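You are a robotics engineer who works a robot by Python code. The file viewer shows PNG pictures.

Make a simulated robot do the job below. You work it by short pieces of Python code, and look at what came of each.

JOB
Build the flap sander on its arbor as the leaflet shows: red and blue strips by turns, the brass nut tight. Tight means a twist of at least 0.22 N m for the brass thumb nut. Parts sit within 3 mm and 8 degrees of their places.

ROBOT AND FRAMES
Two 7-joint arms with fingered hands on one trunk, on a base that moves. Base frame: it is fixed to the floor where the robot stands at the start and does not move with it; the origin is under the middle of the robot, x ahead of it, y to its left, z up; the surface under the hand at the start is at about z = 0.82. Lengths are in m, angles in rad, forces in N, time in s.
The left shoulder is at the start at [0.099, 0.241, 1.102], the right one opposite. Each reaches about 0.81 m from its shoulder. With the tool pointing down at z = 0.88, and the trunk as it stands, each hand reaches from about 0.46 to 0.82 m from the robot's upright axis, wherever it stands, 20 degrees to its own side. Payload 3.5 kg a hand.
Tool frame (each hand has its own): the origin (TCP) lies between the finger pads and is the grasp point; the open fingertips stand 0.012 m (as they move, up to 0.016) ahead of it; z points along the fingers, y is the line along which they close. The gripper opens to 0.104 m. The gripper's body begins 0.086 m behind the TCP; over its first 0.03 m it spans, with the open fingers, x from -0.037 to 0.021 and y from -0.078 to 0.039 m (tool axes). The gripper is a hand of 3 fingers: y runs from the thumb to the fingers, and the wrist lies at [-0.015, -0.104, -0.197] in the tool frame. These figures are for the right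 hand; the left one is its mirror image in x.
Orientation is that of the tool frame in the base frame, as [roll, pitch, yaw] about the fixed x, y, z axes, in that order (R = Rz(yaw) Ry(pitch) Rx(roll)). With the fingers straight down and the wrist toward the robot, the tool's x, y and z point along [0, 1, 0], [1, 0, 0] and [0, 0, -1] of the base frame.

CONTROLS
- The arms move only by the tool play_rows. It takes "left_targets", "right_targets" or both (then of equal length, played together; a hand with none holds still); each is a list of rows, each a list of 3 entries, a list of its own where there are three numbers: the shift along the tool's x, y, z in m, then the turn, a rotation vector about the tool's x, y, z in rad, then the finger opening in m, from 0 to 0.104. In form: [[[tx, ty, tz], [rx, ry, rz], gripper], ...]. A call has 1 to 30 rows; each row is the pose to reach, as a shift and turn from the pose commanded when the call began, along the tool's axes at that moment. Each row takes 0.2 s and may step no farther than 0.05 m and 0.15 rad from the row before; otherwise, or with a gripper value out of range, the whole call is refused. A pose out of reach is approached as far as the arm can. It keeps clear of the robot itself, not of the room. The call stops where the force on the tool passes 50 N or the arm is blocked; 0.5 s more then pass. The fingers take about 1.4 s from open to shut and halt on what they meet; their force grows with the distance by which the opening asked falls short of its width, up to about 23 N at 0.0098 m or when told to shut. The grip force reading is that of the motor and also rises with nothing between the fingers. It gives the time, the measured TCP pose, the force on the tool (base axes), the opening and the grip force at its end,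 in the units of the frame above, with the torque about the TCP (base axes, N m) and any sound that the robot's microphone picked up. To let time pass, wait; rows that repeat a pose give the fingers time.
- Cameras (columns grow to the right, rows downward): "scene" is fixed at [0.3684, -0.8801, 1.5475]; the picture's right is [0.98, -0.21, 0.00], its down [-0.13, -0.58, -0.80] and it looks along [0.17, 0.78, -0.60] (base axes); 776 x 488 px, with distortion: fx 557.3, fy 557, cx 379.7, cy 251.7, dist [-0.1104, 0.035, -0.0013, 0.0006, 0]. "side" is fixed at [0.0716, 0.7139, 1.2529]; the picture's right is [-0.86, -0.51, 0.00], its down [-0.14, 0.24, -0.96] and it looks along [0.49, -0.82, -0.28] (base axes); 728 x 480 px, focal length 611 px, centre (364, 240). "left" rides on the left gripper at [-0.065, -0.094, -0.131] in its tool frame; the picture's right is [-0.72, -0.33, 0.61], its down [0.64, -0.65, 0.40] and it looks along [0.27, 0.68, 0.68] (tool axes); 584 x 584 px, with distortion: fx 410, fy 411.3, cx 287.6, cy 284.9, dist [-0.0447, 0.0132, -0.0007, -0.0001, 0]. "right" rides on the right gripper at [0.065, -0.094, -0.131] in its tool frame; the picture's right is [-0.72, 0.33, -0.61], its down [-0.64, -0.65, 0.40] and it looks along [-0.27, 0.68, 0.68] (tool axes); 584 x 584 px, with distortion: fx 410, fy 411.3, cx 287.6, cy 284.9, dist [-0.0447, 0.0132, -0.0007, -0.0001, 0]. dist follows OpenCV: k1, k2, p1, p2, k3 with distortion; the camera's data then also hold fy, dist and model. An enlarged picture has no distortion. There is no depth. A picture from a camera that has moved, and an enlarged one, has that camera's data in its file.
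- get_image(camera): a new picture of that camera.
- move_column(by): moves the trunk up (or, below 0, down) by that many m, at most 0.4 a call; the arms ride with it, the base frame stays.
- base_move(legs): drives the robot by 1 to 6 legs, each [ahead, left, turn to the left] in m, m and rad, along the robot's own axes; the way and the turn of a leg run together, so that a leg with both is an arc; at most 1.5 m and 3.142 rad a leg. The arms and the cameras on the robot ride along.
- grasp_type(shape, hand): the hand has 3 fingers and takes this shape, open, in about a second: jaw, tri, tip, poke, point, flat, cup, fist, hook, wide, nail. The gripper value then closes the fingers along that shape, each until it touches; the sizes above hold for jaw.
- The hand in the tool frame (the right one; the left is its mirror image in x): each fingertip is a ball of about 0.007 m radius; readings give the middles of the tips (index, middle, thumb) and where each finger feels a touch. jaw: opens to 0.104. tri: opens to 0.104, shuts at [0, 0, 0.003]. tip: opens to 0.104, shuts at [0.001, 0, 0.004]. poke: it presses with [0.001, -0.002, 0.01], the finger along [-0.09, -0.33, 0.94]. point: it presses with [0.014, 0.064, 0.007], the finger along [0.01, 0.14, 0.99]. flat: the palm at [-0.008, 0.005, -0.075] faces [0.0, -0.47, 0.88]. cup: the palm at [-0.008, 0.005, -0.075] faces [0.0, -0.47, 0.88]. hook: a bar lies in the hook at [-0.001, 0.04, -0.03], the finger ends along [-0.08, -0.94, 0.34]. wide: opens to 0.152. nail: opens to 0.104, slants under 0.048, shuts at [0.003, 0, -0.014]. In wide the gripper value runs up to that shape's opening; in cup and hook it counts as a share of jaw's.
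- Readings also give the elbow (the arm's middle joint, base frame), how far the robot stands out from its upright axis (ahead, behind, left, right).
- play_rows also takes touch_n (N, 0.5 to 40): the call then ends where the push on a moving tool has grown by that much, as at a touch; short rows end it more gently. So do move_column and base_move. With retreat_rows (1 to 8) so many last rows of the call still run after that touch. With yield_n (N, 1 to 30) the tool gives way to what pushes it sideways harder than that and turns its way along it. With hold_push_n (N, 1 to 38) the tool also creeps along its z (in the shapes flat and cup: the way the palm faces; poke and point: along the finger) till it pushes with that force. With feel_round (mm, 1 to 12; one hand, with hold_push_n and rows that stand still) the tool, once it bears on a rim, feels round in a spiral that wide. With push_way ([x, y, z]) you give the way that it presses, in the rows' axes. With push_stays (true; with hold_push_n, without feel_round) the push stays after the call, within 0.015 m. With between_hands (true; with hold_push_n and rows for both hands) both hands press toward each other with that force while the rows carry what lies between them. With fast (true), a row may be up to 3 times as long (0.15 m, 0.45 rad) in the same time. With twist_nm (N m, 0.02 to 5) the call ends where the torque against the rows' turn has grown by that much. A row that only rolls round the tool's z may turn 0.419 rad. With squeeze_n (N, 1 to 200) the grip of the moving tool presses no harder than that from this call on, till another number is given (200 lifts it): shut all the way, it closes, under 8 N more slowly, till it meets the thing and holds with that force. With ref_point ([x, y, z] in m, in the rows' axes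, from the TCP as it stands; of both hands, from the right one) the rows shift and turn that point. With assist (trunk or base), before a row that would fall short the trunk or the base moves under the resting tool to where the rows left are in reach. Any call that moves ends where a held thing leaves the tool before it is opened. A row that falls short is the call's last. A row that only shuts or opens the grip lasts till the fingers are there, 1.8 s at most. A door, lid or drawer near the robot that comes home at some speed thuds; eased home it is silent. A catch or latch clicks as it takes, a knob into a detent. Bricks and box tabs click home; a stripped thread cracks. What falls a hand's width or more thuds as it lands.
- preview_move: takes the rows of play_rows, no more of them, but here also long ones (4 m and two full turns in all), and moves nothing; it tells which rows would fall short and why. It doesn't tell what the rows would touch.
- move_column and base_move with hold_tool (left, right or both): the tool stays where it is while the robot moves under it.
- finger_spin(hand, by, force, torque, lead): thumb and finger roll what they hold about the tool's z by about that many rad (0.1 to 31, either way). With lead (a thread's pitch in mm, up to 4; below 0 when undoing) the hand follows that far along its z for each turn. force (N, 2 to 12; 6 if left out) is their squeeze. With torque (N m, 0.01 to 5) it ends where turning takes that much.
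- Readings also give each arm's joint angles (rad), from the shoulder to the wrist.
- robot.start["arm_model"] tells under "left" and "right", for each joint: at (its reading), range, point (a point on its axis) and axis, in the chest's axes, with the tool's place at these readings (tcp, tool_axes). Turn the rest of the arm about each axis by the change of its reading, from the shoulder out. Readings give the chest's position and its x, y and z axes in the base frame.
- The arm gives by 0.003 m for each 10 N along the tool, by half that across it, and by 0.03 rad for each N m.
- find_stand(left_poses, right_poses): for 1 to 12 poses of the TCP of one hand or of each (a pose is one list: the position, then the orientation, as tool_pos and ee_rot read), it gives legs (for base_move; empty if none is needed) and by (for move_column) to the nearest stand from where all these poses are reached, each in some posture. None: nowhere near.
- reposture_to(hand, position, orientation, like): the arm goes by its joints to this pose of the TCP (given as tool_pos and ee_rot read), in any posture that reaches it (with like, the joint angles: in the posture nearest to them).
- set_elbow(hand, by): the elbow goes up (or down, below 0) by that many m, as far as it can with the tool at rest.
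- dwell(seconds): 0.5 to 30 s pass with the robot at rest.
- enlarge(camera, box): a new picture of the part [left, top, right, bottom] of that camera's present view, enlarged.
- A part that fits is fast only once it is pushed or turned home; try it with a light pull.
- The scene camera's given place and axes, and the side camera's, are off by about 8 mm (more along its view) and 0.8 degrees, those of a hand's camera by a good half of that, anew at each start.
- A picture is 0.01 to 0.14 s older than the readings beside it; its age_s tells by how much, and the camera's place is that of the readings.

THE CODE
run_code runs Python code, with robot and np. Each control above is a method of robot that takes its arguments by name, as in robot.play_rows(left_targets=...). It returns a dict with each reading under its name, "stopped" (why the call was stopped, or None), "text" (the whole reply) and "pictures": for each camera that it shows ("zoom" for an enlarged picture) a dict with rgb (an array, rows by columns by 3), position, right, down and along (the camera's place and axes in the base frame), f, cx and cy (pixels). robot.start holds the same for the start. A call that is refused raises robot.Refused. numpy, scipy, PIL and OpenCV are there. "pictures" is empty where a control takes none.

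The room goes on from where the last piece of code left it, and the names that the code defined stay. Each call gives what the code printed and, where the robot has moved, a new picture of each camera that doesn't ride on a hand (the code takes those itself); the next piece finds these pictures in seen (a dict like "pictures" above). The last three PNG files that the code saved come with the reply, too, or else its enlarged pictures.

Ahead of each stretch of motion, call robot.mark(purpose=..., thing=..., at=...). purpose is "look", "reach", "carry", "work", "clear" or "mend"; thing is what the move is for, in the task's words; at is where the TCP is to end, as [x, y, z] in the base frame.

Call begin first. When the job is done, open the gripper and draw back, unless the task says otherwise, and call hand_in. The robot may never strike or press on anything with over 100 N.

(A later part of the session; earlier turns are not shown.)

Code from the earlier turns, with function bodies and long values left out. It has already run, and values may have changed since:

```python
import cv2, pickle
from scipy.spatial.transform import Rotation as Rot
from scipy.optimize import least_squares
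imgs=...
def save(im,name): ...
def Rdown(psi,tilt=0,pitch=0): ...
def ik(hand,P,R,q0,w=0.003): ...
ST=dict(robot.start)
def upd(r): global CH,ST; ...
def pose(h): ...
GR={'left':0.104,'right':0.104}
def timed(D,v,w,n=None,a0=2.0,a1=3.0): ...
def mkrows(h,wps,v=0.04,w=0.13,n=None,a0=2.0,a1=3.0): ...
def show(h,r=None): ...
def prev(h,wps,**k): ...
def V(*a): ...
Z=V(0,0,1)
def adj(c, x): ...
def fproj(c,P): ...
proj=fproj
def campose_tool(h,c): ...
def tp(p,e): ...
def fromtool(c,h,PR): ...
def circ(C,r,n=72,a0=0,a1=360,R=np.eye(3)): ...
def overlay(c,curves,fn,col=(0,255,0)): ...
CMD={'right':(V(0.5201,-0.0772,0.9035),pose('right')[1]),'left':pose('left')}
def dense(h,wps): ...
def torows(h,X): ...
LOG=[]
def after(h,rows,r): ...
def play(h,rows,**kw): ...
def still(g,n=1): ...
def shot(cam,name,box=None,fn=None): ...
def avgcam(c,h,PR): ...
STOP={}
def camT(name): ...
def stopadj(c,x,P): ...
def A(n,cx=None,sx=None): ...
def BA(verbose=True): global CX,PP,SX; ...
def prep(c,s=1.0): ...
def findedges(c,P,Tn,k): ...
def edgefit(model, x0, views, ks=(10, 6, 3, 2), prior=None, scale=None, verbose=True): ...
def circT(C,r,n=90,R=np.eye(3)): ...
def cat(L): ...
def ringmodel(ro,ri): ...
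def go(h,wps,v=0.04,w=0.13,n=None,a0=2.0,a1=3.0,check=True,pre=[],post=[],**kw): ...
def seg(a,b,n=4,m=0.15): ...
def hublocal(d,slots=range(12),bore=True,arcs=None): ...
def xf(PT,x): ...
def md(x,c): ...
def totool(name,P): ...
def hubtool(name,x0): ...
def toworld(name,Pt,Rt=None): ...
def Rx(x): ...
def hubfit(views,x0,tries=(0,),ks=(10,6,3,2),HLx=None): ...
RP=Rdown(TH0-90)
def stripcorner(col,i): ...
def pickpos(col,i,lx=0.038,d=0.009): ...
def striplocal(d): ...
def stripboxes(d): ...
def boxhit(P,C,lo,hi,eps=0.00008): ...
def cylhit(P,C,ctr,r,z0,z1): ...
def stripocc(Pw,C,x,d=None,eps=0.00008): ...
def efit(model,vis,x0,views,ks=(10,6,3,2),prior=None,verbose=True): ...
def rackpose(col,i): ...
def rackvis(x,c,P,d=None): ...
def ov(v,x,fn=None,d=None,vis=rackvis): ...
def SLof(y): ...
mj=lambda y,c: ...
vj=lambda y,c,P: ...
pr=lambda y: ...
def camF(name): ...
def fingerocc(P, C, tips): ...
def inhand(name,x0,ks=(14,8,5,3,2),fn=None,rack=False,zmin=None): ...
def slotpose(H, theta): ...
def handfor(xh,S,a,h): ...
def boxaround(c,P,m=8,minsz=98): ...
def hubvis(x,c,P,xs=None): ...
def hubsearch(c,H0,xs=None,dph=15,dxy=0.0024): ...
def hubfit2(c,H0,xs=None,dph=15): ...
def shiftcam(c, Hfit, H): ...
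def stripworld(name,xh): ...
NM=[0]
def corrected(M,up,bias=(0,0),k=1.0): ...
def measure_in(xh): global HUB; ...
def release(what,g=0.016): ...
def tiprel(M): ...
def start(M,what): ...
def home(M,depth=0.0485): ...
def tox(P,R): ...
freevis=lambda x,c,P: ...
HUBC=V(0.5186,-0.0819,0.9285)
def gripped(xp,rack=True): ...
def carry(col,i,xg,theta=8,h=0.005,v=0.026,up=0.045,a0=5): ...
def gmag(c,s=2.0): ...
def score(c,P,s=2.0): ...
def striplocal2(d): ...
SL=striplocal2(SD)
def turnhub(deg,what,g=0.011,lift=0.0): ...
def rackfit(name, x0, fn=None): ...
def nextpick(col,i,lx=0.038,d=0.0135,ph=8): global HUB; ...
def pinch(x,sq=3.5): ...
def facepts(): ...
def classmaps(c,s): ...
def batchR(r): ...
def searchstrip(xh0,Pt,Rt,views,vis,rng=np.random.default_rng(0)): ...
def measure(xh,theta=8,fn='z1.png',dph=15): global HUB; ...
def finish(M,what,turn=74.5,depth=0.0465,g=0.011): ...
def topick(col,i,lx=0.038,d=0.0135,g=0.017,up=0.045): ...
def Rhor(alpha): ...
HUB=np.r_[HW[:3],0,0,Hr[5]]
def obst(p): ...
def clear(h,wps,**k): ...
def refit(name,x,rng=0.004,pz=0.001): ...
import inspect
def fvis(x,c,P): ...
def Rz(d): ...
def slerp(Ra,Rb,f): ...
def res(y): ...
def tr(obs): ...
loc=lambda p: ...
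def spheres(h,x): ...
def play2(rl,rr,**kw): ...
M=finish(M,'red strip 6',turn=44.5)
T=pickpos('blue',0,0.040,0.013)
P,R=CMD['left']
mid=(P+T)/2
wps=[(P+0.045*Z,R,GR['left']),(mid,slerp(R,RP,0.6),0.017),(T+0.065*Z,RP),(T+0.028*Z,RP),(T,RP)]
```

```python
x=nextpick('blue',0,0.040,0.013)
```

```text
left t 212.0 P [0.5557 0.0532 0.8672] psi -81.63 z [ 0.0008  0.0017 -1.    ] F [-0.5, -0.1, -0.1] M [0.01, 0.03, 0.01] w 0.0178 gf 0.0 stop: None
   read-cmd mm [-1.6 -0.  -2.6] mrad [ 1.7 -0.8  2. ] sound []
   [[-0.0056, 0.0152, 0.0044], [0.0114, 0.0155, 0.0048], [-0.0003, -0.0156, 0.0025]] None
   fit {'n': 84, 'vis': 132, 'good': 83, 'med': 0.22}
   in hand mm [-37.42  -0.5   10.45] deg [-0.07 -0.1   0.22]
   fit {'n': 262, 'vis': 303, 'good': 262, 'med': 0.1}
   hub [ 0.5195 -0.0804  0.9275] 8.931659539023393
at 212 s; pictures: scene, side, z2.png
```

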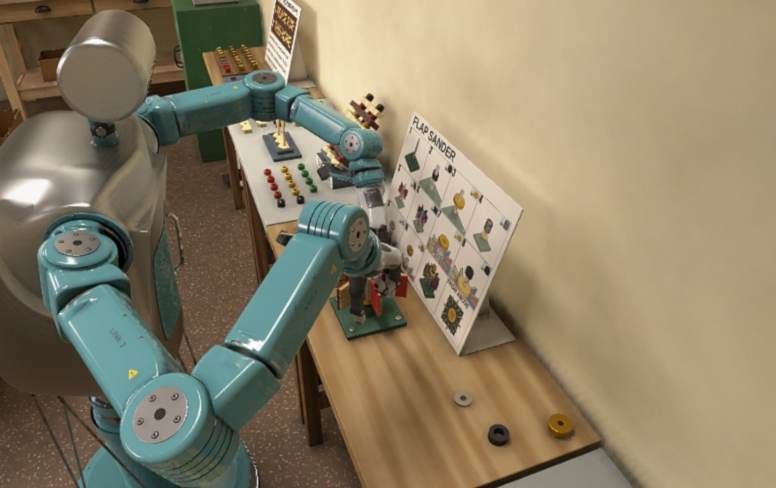

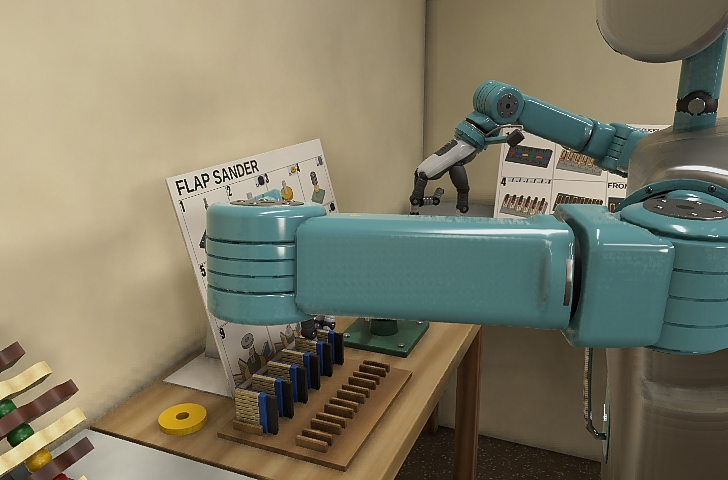

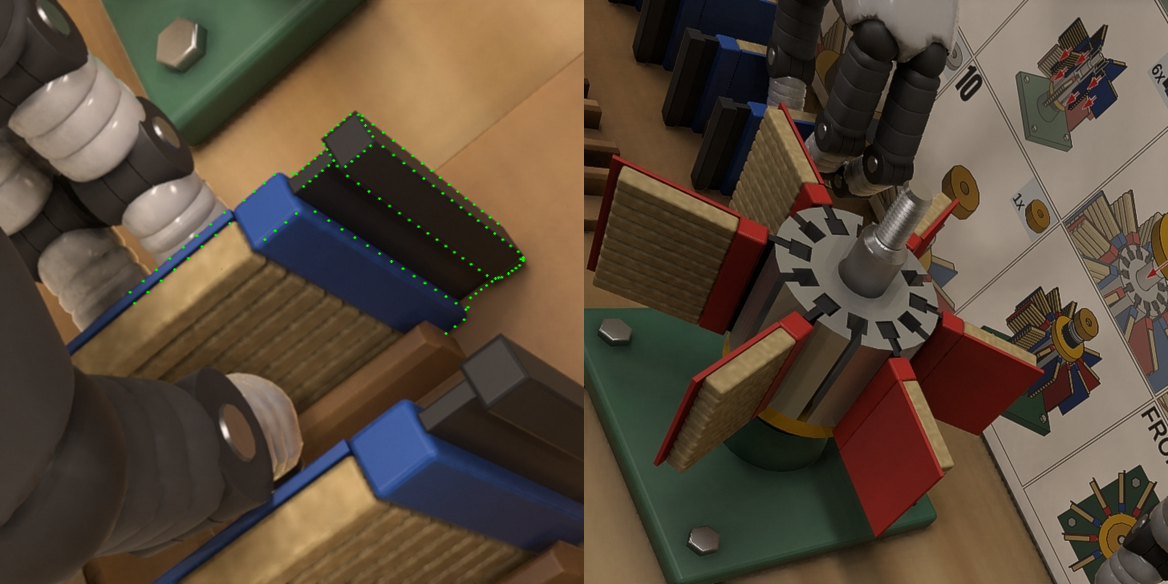

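```python
def pinch2(x,sq=4.0,lx=0.0395):
    dy=np.clip(x[1]+0.038*x[5]-0.0003,-0.0025,0.0025); dx=float(np.clip(lx+x[0],-0.003,0.003))
    if abs(dx)<0.0012: dx=0.0
    s=[dx,-dy,0]
    play('left',([[s,[0,0,0],GR['left']]] if dx else [])+[[s,[0,0,0],0.0]]*3,squeeze_n=sq); print('  ',ST['left_fingertips'],ST.get('left_touch'))
    if ST['left_gripper_force']<0.6*sq: play('left',still(0.0,2)); print('  ',ST['left_fingertips'],ST.get('left_touch'))
    assert ST['left_gripper_force']>0.5*sq, 'no grip'
    t=ST.get('left_touch'); assert t and t[2] is not None and (t[0] is not None or t[1] is not None)
    x0=x.copy(); x0[0]-=dx; x0[1]=-0.0015; x0[3:]=np.radians([0.5,0,2.5])
    NM[0]+=1; n='G%d'%NM[0]; shot('left',n,[230,250,430,450]); xg,_=rackfit(n,x0,'z3.png')
    xg[2]-=0.0002; xg[3:]=0.6*xg[3:]+0.4*np.radians([1.3,-0.7,3.3]); return xg
xg=pinch2(x); xh=carry('blue',0,xg,h=0.009); M=measure(xh,dph=3)
```

```text
left t 213.6 P [0.5574 0.0523 0.8665] psi -81.63 z [-0.0012  0.0014 -1.    ] F [0.5, 0.0, -0.9] M [0.02, 0.02, -0.01] w 0.0041 gf 4.3 stop: None
   read-cmd mm [-2.  -0.6 -3.3] mrad [1.4 1.2 2. ] sound []
   [[-0.0056, 0.0079, 0.0041], [0.0117, 0.0089, 0.0043], [0.0001, -0.0105, 0.003]] [[-0.0055, 0.0027, 0.004], [0.0109, 0.0024, 0.0039], [-0.0002, -0.0045, 0.0029]]
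   fit {'n': 82, 'vis': 133, 'good': 82, 'med': 0.2}
   in hand mm [-39.44  -0.21  10.6 ] deg [ 0.86 -0.02  1.06]
left t 216.9 P [ 0.5767 -0.0749  0.9741] psi -83.06 z [-0.0098 -0.0189 -0.9998] F [0.1, -0.4, -0.1] M [0.01, 0.0, 0.01] w 0.002 gf 4.0 stop: None
   read-cmd mm [-1.8 -1.1 -3. ] mrad [-0.3  6.9 -0.8] sound []
   [[-0.0056, 0.0079, 0.0041], [0.0111, 0.0079, 0.0039], [-0.0013, -0.011, 0.0026]] [[-0.0058, 0.0035, 0.0031], [0.0103, 0.0034, 0.0033], [0.0, -0.0044, 0.0029]]
   fit {'n': 265, 'vis': 295, 'good': 265, 'med': 0.08}
   fit {'n': 184, 'vis': 277, 'good': 184, 'med': 0.36}
   stereo {'n': 181, 'vis': 313, 'good': 180, 'med': 0.16} tries 1 hub phase 8.94
   TIP [-3.16 -1.32  6.22] ROT [-0.14  0.45 -0.3 ] in hand [-39.8  -0.5  10.2] [ 0.9 -0.2  1.7] hub in cmd [520.9 -80.6 931.7]
at 217 s; pictures: scene, side, z3.png, z1.png
```

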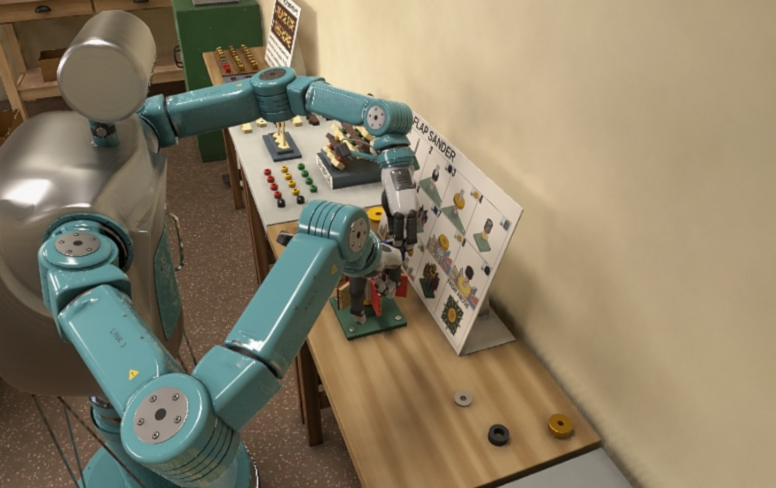

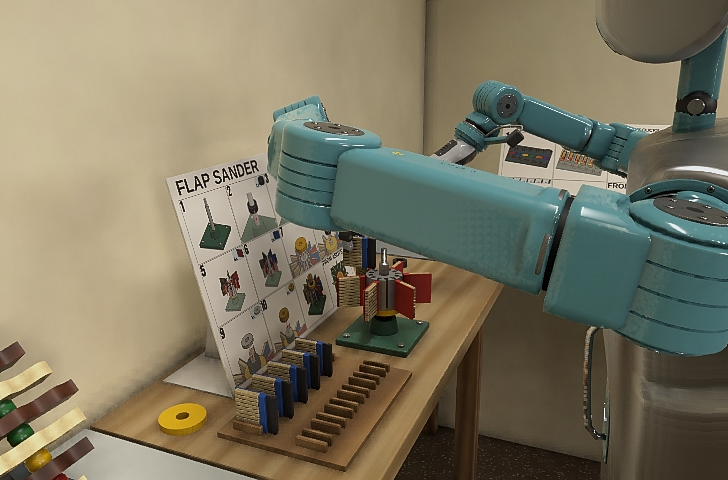

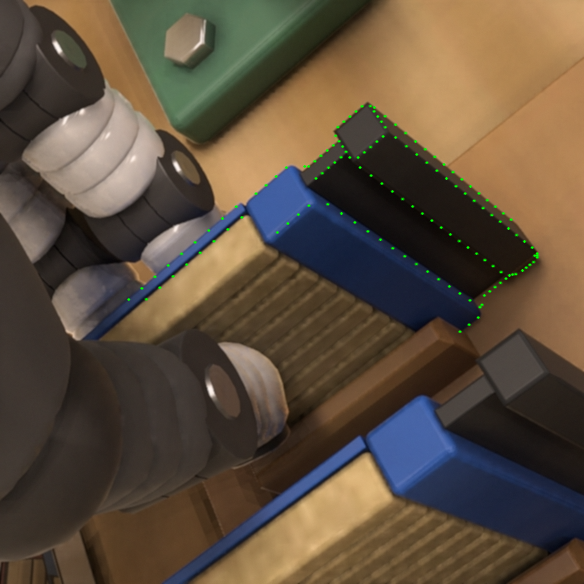

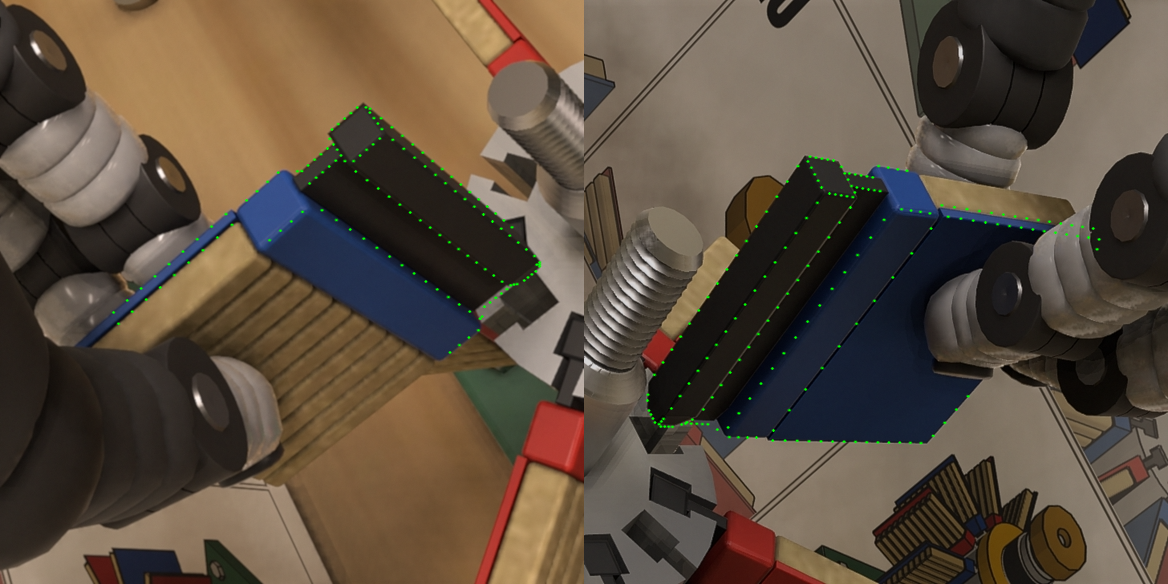

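```python
print(HUBC)
M=start(M,'blue strip 1'); assert M['ok']
home(M,0.0435)
shot('left','B1l',[200,200,460,460],'z2.png'); shot('right','B1r',[130,90,290,250],'z3.png')
```

```text
[ 0.5186 -0.0819  0.9285]
left t 218.6 P [ 0.5786 -0.0714  0.9574] psi -83.07 z [ 0.0006 -0.0136 -0.9999] F [-0.3, -0.5, 0.2] M [0.0, 0.02, -0.02] w 0.0022 gf 4.0 stop: None
   read-cmd mm [-2.5  0.6 -3.2] mrad [ 2.2  2.4 -4.9] sound []
   fit {'n': 250, 'vis': 285, 'good': 250, 'med': 0.07}
   fit {'n': 173, 'vis': 273, 'good': 172, 'med': 0.3}
   stereo {'n': 126, 'vis': 239, 'good': 124, 'med': 0.2} tries 1 hub phase 9.05
   TIP [-0.04  0.35 -9.91] ROT [-0.19  0.5   0.11] in hand [-39.7  -0.7  10.7] [0.5 0.5 2.2] hub in cmd [520.7 -81.2 931.4]
left t 220.7 P [ 0.5794 -0.0739  0.9247] psi -83.07 z [ 0.0006 -0.0136 -0.9999] F [-0.3, 0.3, 0.4] M [0.0, 0.02, 0.0] w 0.0022 gf 3.7 stop: None
   read-cmd mm [-1.7 -1.5 -2.5] mrad [-0.2  6.5 -3.9] sound []
   [[-0.0056, 0.0079, 0.0041], [0.0111, 0.0079, 0.0039], [-0.0013, -0.011, 0.0026]] [[-0.0057, 0.003, 0.0047], [0.0104, 0.0029, 0.0043], [-0.0007, -0.0051, 0.0025]]
at 221 s; pictures: scene, side, z1.png, z2.png, z3.png
```

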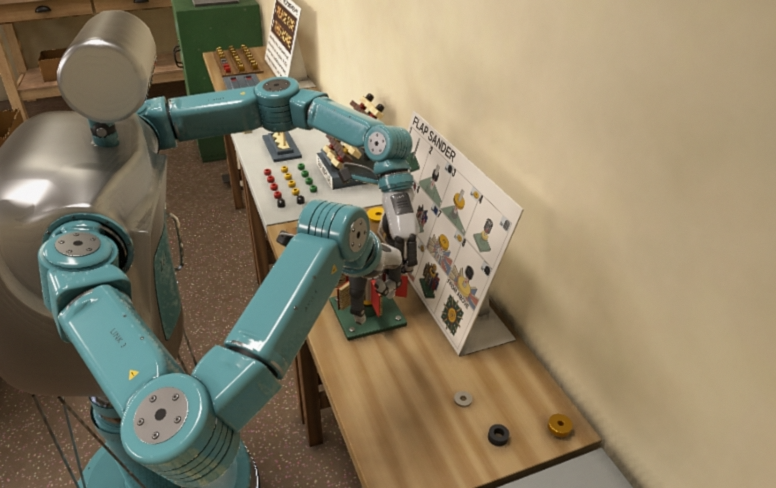

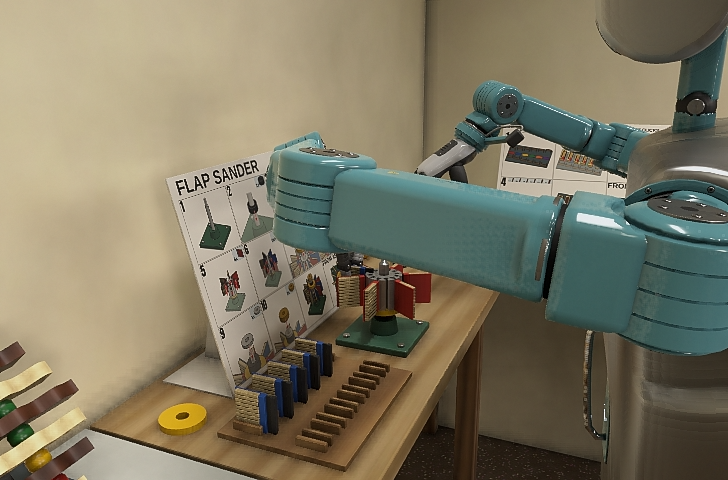

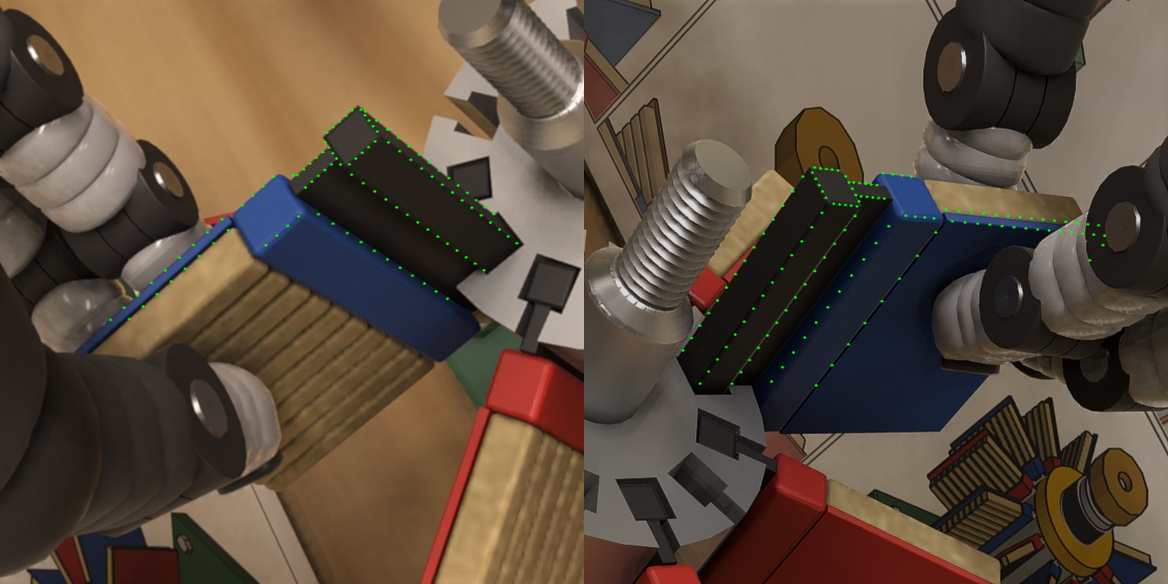

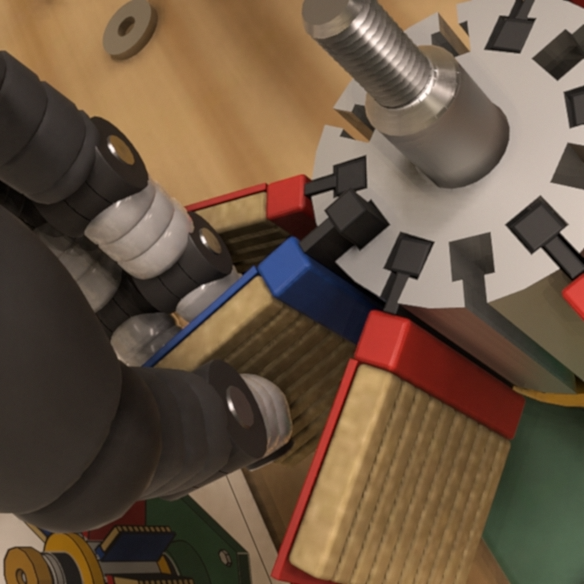

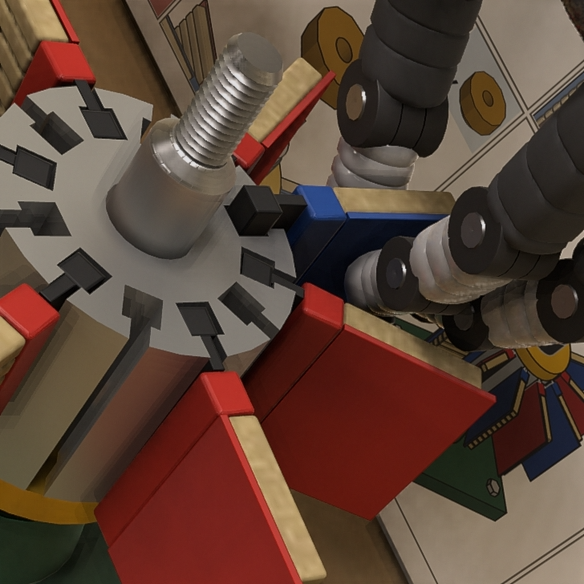

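```python
play('left',still(0.011)); print(ST['left_fingertips'],ST.get('left_touch'))
shot('left','B1l',[200,200,460,460],'z2.png'); shot('right','B1r',[130,90,290,250],'z3.png')
```

```text
left t 222.2 P [ 0.5795 -0.0737  0.9247] psi -83.07 z [ 0.0006 -0.0136 -0.9999] F [-0.3, 0.6, 0.2] M [0.01, 0.0, 0.0] w 0.0092 gf 0.0 stop: None
   read-cmd mm [-1.6 -1.3 -2.5] mrad [-0.2  6.5 -3.9] sound []
[[-0.0058, 0.0124, 0.0046], [0.0112, 0.012, 0.0047], [-0.0007, -0.0141, 0.0043]] None
at 222 s; pictures: scene, side, z2.png, z3.png
```

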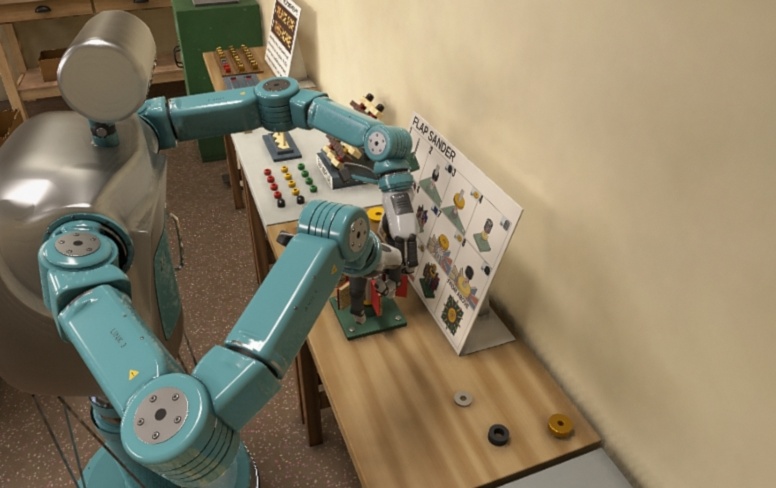

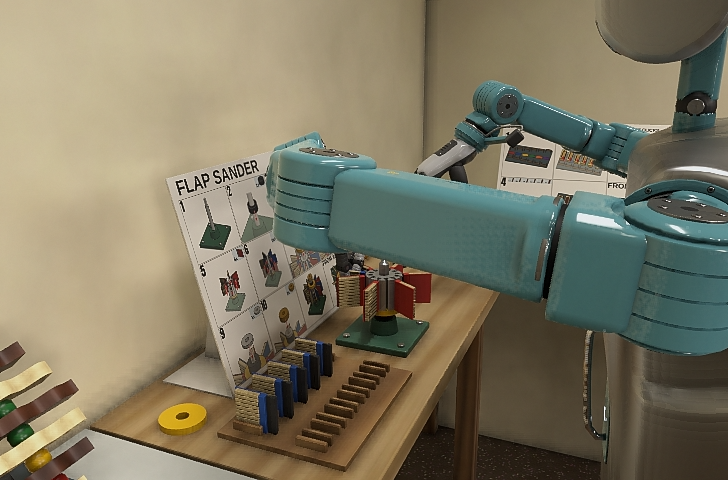

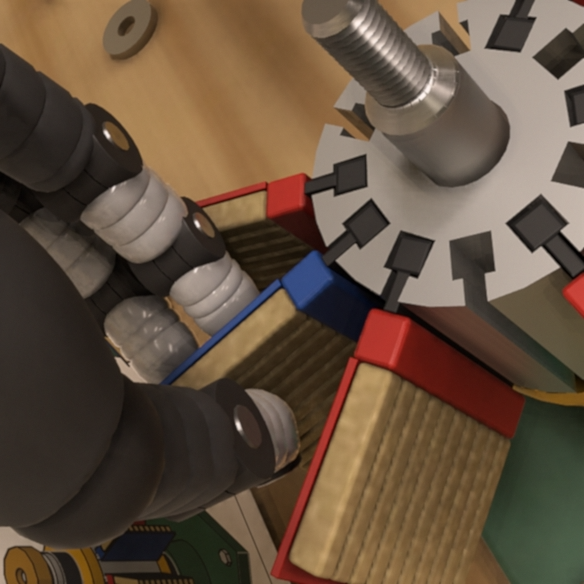

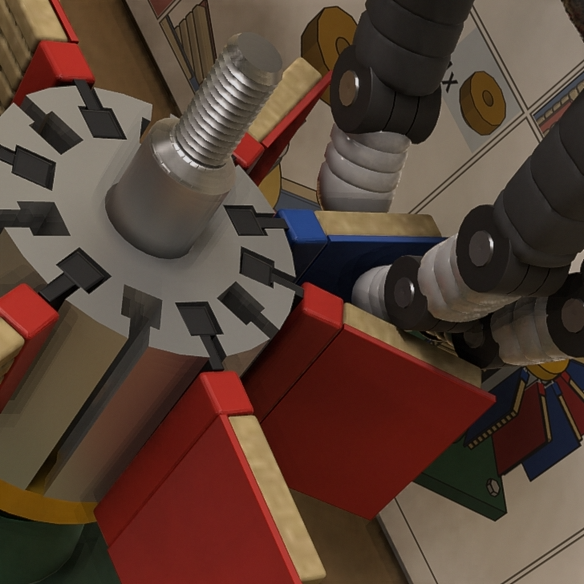

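```python
HUBC=V(0.5212,-0.0805,0.931)
turnhub(73.3-np.degrees(HUB[5]),'hub turned to the next slot',g=0.011)
shot('right','h7',[30,10,330,310],'z3.png')
x=nextpick('blue',1,0.042,0.013)
```

```text
left t 225.0 P [ 0.536  -0.0206  0.9245] psi -18.73 z [ 0.0116 -0.0018 -0.9999] F [0.5, 0.0, -0.4] M [0.02, -0.03, 0.01] w 0.0087 gf 0.1 stop: None
   read-cmd mm [-1.5  1.  -2.7] mrad [-2.4  3.6 -2.3] sound []
   [[-0.0058, 0.0124, 0.0046], [0.011, 0.0117, 0.0037], [-0.0009, -0.0131, 0.0029]] None
left t 228.2 P [0.5514 0.0896 0.8674] psi -81.75 z [-0.0025  0.0033 -1.    ] F [-0.9, 0.5, 0.1] M [0.0, 0.0, 0.0] w 0.0133 gf 0.0 stop: None
   read-cmd mm [-2.5 -0.6 -2.4] mrad [3.3 2.5 0. ] sound []
   [[-0.0059, 0.0162, 0.0046], [0.0114, 0.0145, 0.0038], [0.0003, -0.0166, 0.0032]] None
   fit {'n': 82, 'vis': 134, 'good': 82, 'med': 0.29}
   in hand mm [-39.77  -0.11  10.31] deg [-0.19 -0.26  0.6 ]
   fit {'n': 272, 'vis': 304, 'good': 272, 'med': 0.1}
   hub [ 0.5195 -0.0807  0.9274] 8.133218266643059
at 228 s; pictures: scene, side, z3.png, z2.png
```

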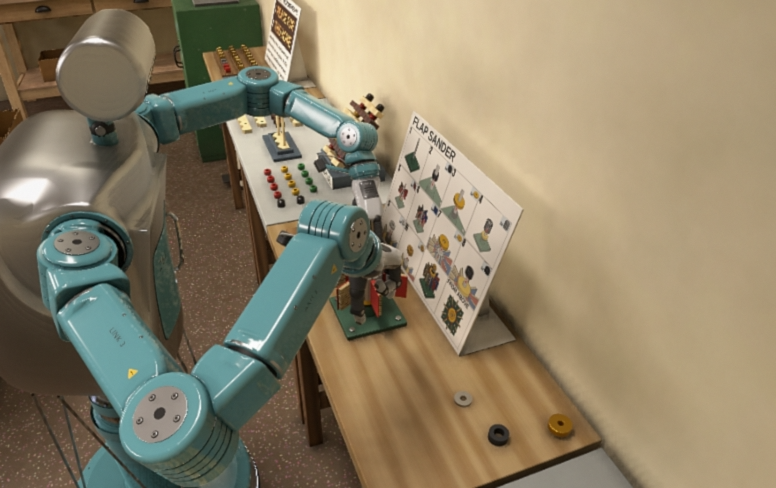

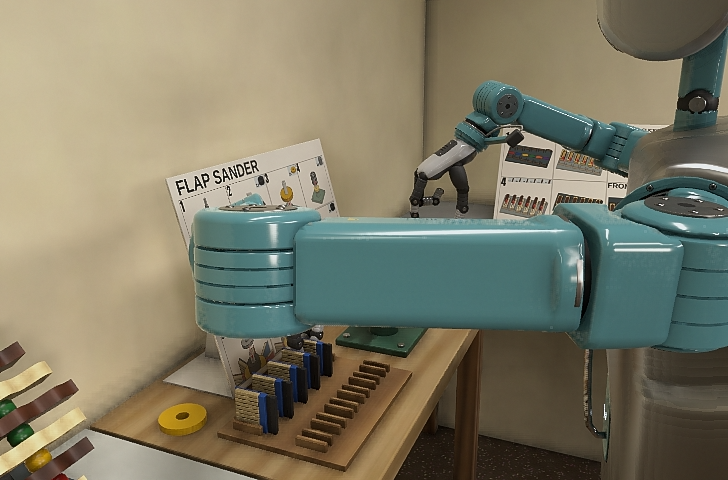

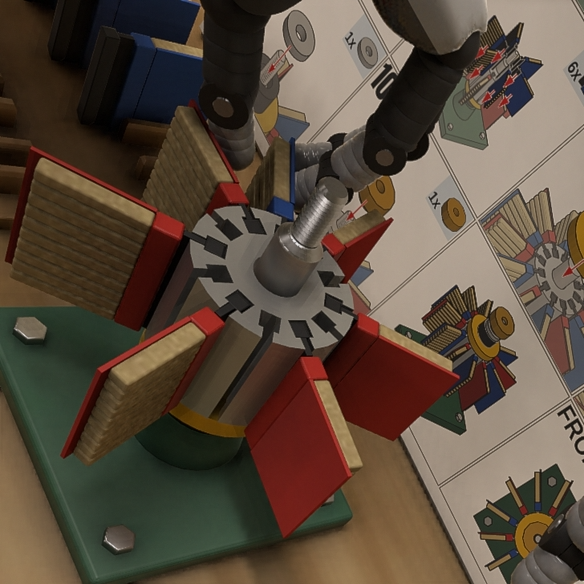

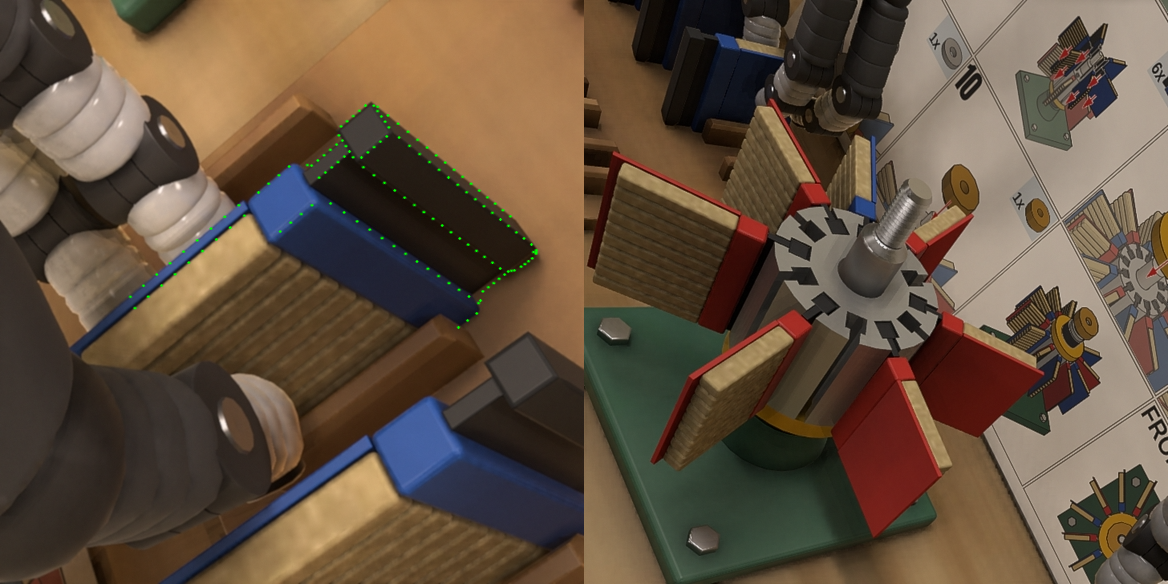

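```python
xg=pinch2(x); xh=carry('blue',1,xg,h=0.006); M=measure(xh,dph=3)
```

```text
left t 229.4 P [0.5513 0.0896 0.8677] psi -81.75 z [-0.0025  0.0033 -1.    ] F [0.6, 0.1, -1.0] M [-0.05, 0.01, -0.01] w 0.0019 gf 4.4 stop: None
   read-cmd mm [-2.6 -0.6 -2.1] mrad [3.3 2.5 0. ] sound []
   [[-0.0056, 0.0104, 0.0047], [0.0107, 0.0101, 0.004], [-0.0005, -0.0097, 0.0032]] [[-0.0051, 0.0041, 0.0034], [0.0107, 0.0036, 0.0042], [-0.0004, -0.0039, 0.0037]]
   fit {'n': 82, 'vis': 134, 'good': 82, 'med': 0.2}
   in hand mm [-39.67  -1.89  10.41] deg [ 1.42 -0.73  2.29]
left t 231.4 P [0.5548 0.0835 0.9599] psi -81.98 z [-0.0036 -0.0031 -1.    ] F [-0.8, 1.1, -0.2] M [-0.04, -0.02, 0.0] w 0.0021 gf 4.1 stop: stopped in row 8 (left hand): the held thing left the tool; the commanded pose is now the measured one
   read-cmd mm [0. 0. 0.] mrad [0. 0. 0.] sound []
   [[-0.0059, 0.0068, 0.0028], [0.0107, 0.0056, 0.0033], [0.0003, -0.005, 0.0014]] None
Traceback (most recent call last):
  File "code130", line 1, in <module>
    xg=pinch2(x); xh=carry('blue',1,xg,h=0.006); M=measure(xh,dph=3)
                     ~~~~~^^^^^^^^^^^^^^^^^^^^^
  File "code78", line 10, in carry
    assert not r['stopped'], r['stopped']
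           ^^^^^^^^^^^^^^^^
AssertionError: stopped in row 8 (left hand): the held thing left the tool; the commanded pose is now the measured one
at 231 s; pictures: scene, side, z3.png
```

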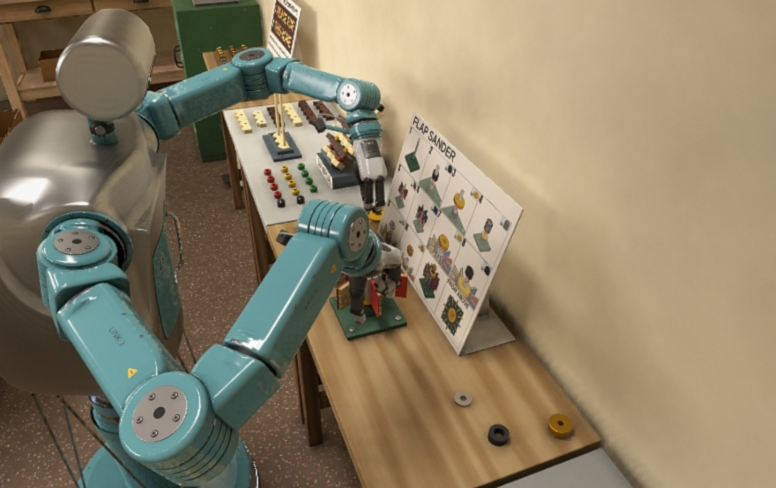

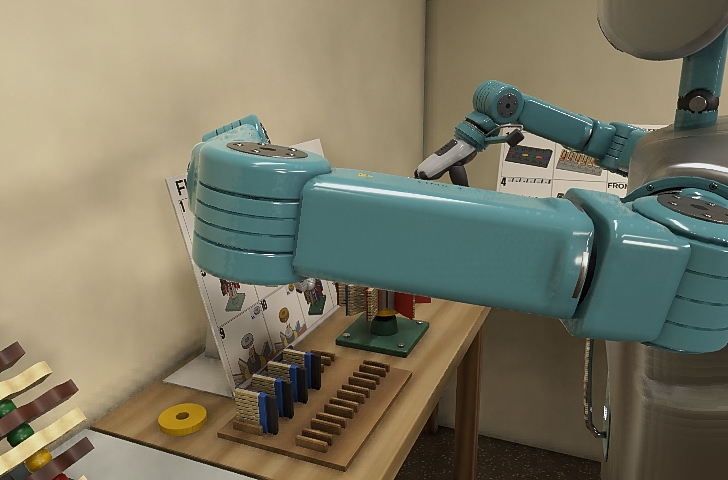

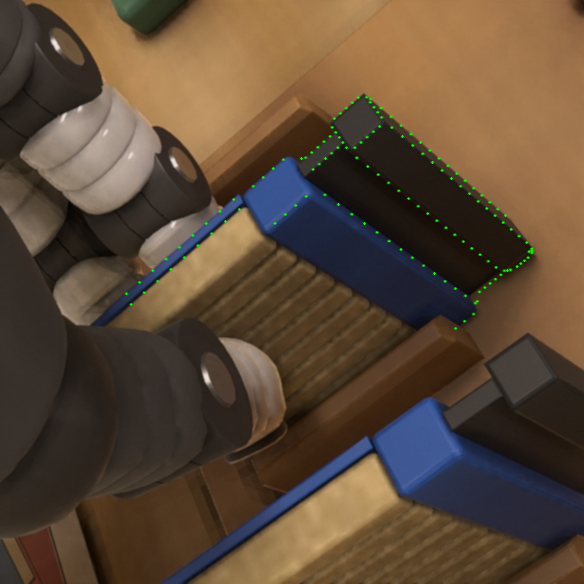

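```python
print(ST['text'][:600])
shot('left','d1l',None,'a1.png'); shot('right','d1r',None,'a2.png'); shot('side','d1s',[200,280,450,470],'a3.png')
```

```text
time_s: 231.4
left_tool_pos: [0.5548, 0.0835, 0.9599]
left_ee_rot: [3.139, 0.004, 0.14]
left_wrist_force: [-0.8, 1.1, -0.2]
left_moment: [-0.04, -0.02, 0.0]
left_width: 0.0021
left_gripper_force: 4.1
left_shape: jaw
left_fingertips: [[-0.0059, 0.0068, 0.0028], [0.0107, 0.0056, 0.0033], [0.0003, -0.005, 0.0014]]
left_joint angles: [1.979, 0.6, -1.695, 1.497, 2.105, -1.026, -0.651]
left_elbow: [0.3555, 0.3905, 1.1547]
right_tool_pos: [0.4998, -0.2399, 0.9855]
right_ee_rot: [-3.139, -0.001, 2.27]
right_wrist_force: [-0.2, 0.2, -0.1]
right_moment: [0.02, 0.03, -0.01]
right_width: 0.0612
right_grip
at 232 s; pictures: a1.png, a2.png, a3.png
```

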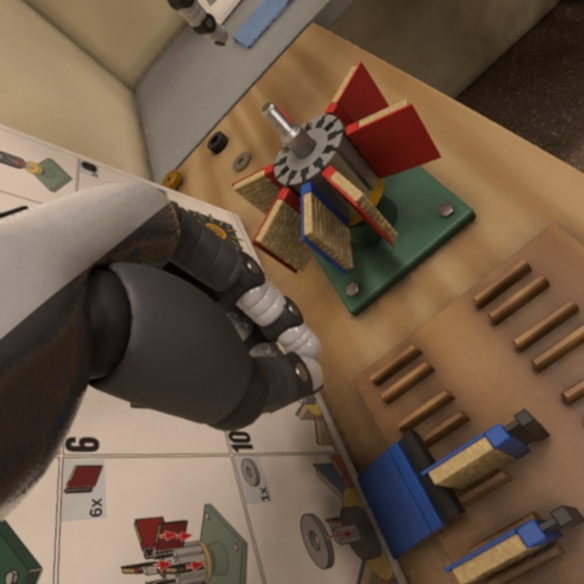

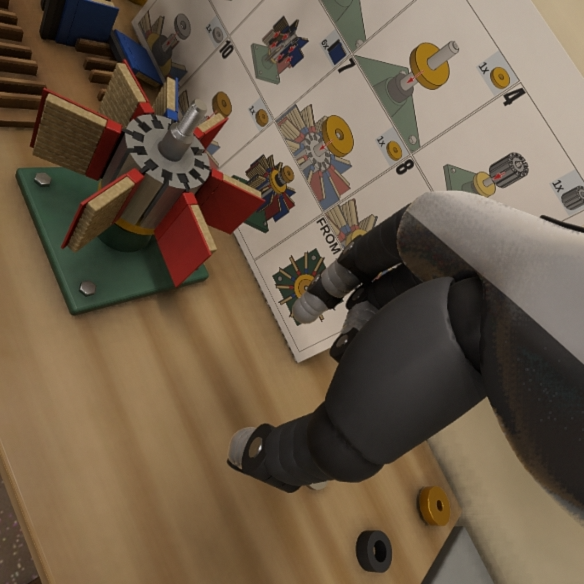

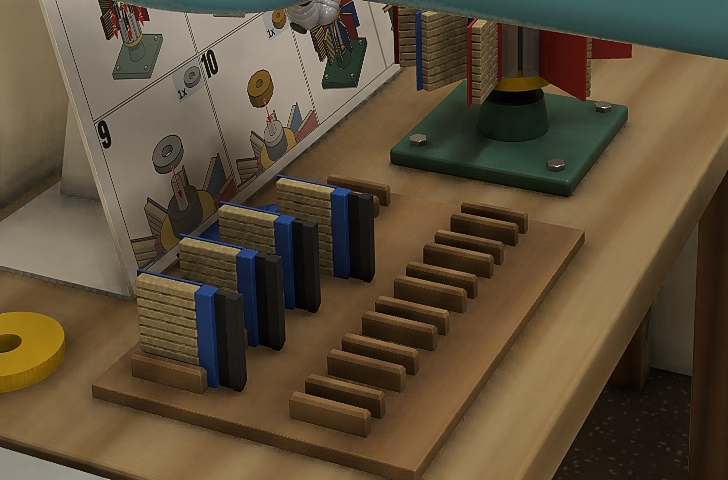

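```python
Gs=[k for k in imgs if k[0]=='G' and k[1:].isdigit()]; print([(k,STOP[k][1]) for k in Gs])
ims=[]
for k in Gs:
    im=cv2.resize(imgs[k][1]['rgb'],(390,390)); cv2.putText(im,k+' t%.0f'%STOP[k][1],(150,25),0,0.8,(255,255,0),2); ims.append(im)
while len(ims)%3: ims.append(np.zeros_like(ims[0]))
save(np.vstack([np.hstack(ims[i:i+3]) for i in range(0,len(ims),3)]),'a1.png')
shot('left','d1lz',[335,400,515,580],'a2.png'); shot('right','d1rz',[60,0,190,130],'a3.png')
print([(h,round(t,1),np.round(p[0],3).tolist()) for h,t,c,p in LOG if h=='left'][:70])
```

```text
[('G6', 90.0), ('G12', 105.5), ('G14', 110.8), ('G15', 112.2), ('G20', 127.8), ('G26', 146.1), ('G33', 213.6), ('G37', 229.4)]
[('left', 71.0, [0.471, 0.042, 0.907]), ('left', 72.3, [0.471, 0.041, 0.873]), ('left', 73.8, [0.47, 0.04, 0.872]), ('left', 77.1, [0.579, -0.077, 0.977]), ('left', 77.9, [0.579, -0.078, 0.975]), ('left', 79.4, [0.578, -0.079, 0.96]), ('left', 81.5, [0.578, -0.077, 0.923]), ('left', 84.3, [0.54, -0.025, 0.926]), ('left', 85.6, [0.54, -0.025, 0.925]), ('left', 88.7, [0.465, 0.076, 0.872]), ('left', 90.0, [0.464, 0.077, 0.873]), ('left', 93.4, [0.577, -0.078, 0.978]), ('left', 95.0, [0.577, -0.078, 0.961]), ('left', 97.1, [0.578, -0.078, 0.924]), ('left', 99.8, [0.538, -0.026, 0.924]), ('left', 101.1, [0.538, -0.026, 0.924]), ('left', 104.2, [0.461, 0.112, 0.872]), ('left', 105.5, [0.46, 0.114, 0.871]), ('left', 107.3, [0.492, 0.098, 0.98]), ('left', 109.6, [0.457, 0.146, 0.867]), ('left', 110.8, [0.456, 0.149, 0.867]), ('left', 112.2, [0.455, 0.149, 0.892]), ('left', 116.1, [0.579, -0.075, 0.973]), ('left', 117.6, [0.576, -0.076, 0.958]), ('left', 119.8, [0.577, -0.076, 0.923]), ('left', 120.7, [0.577, -0.075, 0.923]), ('left', 123.4, [0.537, -0.025, 0.922]), ('left', 126.9, [0.45,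 0.186, 0.868]), ('left', 127.8, [0.449, 0.188, 0.869]), ('left', 132.3, [0.578, -0.076, 0.971]), ('left', 133.4, [0.576, -0.074, 0.973]), ('left', 134.7, [0.578, -0.074, 0.959]), ('left', 136.7, [0.578, -0.072, 0.924]), ('left', 138.1, [0.578, -0.072, 0.924]), ('left', 141.0, [0.535, -0.024, 0.924]), ('left', 144.7, [0.442, 0.224, 0.866]), ('left', 146.1, [0.442, 0.223, 0.866]), ('left', 150.9, [0.576, -0.072, 0.973]), ('left', 152.3, [0.575, -0.072, 0.956]), ('left', 154.5, [0.575, -0.073, 0.92]), ('left', 155.9, [0.575, -0.073, 0.92]), ('left', 158.6, [0.536, -0.028, 0.92]), ('left', 161.8, [0.479, 0.1, 0.867]), ('left', 163.2, [0.48, 0.102, 0.86]), ('left', 165.3, [0.453, 0.096, 0.861]), ('left', 167.8, [0.46, 0.246, 0.998]), ('left', 191.0, [0.486, 0.089, 1.042]), ('left', 192.5, [0.492, 0.088, 1.019]), ('left', 194.2, [0.492, 0.088, 1.019]), ('left', 201.8, [0.574, -0.076, 0.974]), ('left', 202.6, [0.575, -0.076, 0.972]), ('left', 203.9, [0.574, -0.075, 0.96]), ('left', 206.0, [0.573, -0.076, 0.921]), ('left', 207.4, [0.573, -0.076, 0.921]), ('left', 209.3, [0.558, -0.043, 0.921]), ('left', 212.0, [0.556, 0.053, 0.867]), ('left', 213.6, [0.557, 0.052, 0.866]), ('left', 216.9, [0.577, -0.075, 0.974]), ('left', 218.6, [0.579, -0.071, 0.957]), ('left', 220.7, [0.579, -0.074, 0.925]), ('left', 222.2, [0.58, -0.074, 0.925]), ('left', 225.0, [0.536, -0.021, 0.924]), ('left', 228.2, [0.551, 0.09, 0.867]), ('left', 229.4, [0.551, 0.09, 0.868]), ('left', 231.4, [0.555, 0.084, 0.96])]
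at 232 s; pictures: a1.png, a2.png, a3.png
```

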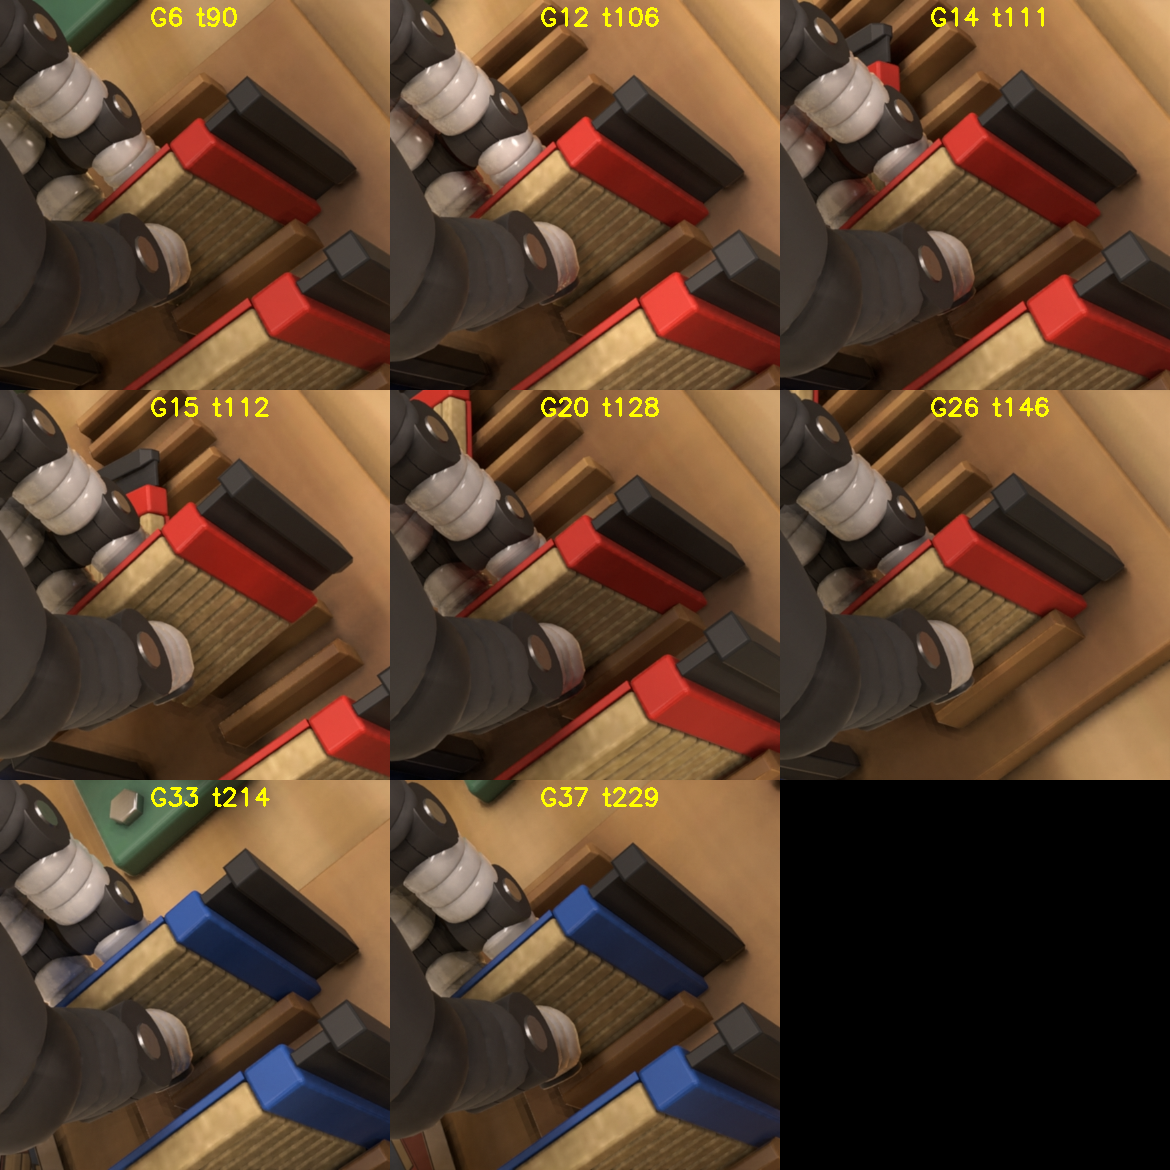

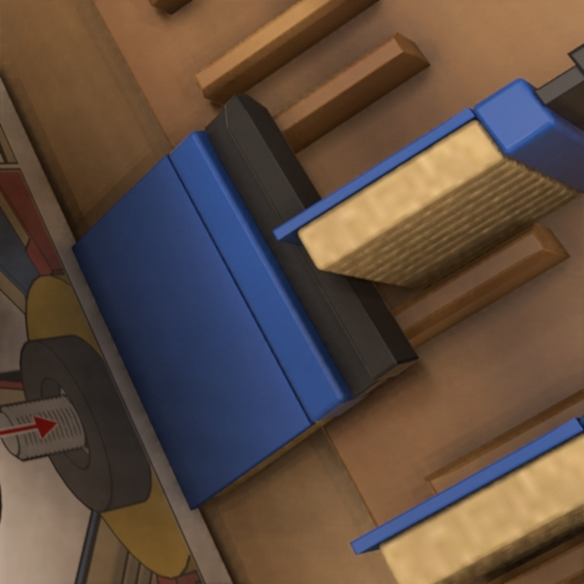

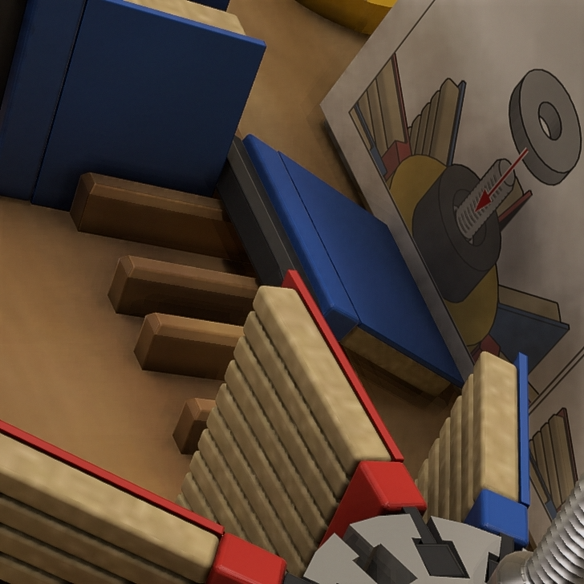

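```python
cl=A('d1lz'); cr=A('d1rz')
Lp=np.array([[0.0549,-0.004,0],[0.0549,-0.004,-0.0499],[0.0184,-0.004,0],[0.0184,-0.004,-0.0499],[-0.003,-0.003,0]]); Lu=np.array([[191,508],[73,245],[311,425],[168,156],[417,357]])
R0=Rz(8)@Rot.from_rotvec([0,np.radians(15),0]).as_matrix()@Rot.from_rotvec([np.radians(-90),0,0]).as_matrix()
x0=tox(V(0.562,0.14,0.843),R0)
def res(y): return (proj(cl,Lp@Rx(y).T+y[:3])-Lu).ravel()
s=least_squares(res,x0,x_scale=0.001); y=s.x; print(np.round(s.fun,1),y)
xb=efit(lambda x,c:xf(SL,x),fvis,y,[cl],ks=(8,5,3,2),prior=lambda q:np.r_[(q[:3]-y[:3])/0.002,(q[3:]-y[3:])/0.04]); print(xb); print(np.round(Rx(xb),3))
print(np.round(np.array([[0,0,0],[0,0,-0.05],[0.055,0,0],[0.055,0,-0.05]])@Rx(xb).T+xb[:3],4))
save(np.hstack([ov(cl,xb,None,None,fvis),ov(cr,xb,None,None,fvis)]),'a1.png')
```

```text
[-0.3  1.3 -4.2  1.9  8.7 -4.1  4.2 -3.6 -8.3  4.3] [ 0.5496  0.1402  0.8415 -1.5695 -0.2317  0.4782]
   fit {'n': 77, 'vis': 188, 'good': 72, 'med': 0.27}
[ 0.5498  0.1403  0.845  -1.5573 -0.2326  0.524 ]
[[ 0.92  -0.362 -0.148]
 [ 0.136 -0.058  0.989]
 [-0.367 -0.93  -0.004]]
[[0.5498 0.1403 0.845 ]
 [0.5571 0.0909 0.8452]
 [0.6004 0.1478 0.8249]
 [0.6078 0.0984 0.825 ]]
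at 232 s; pictures: a1.png
```

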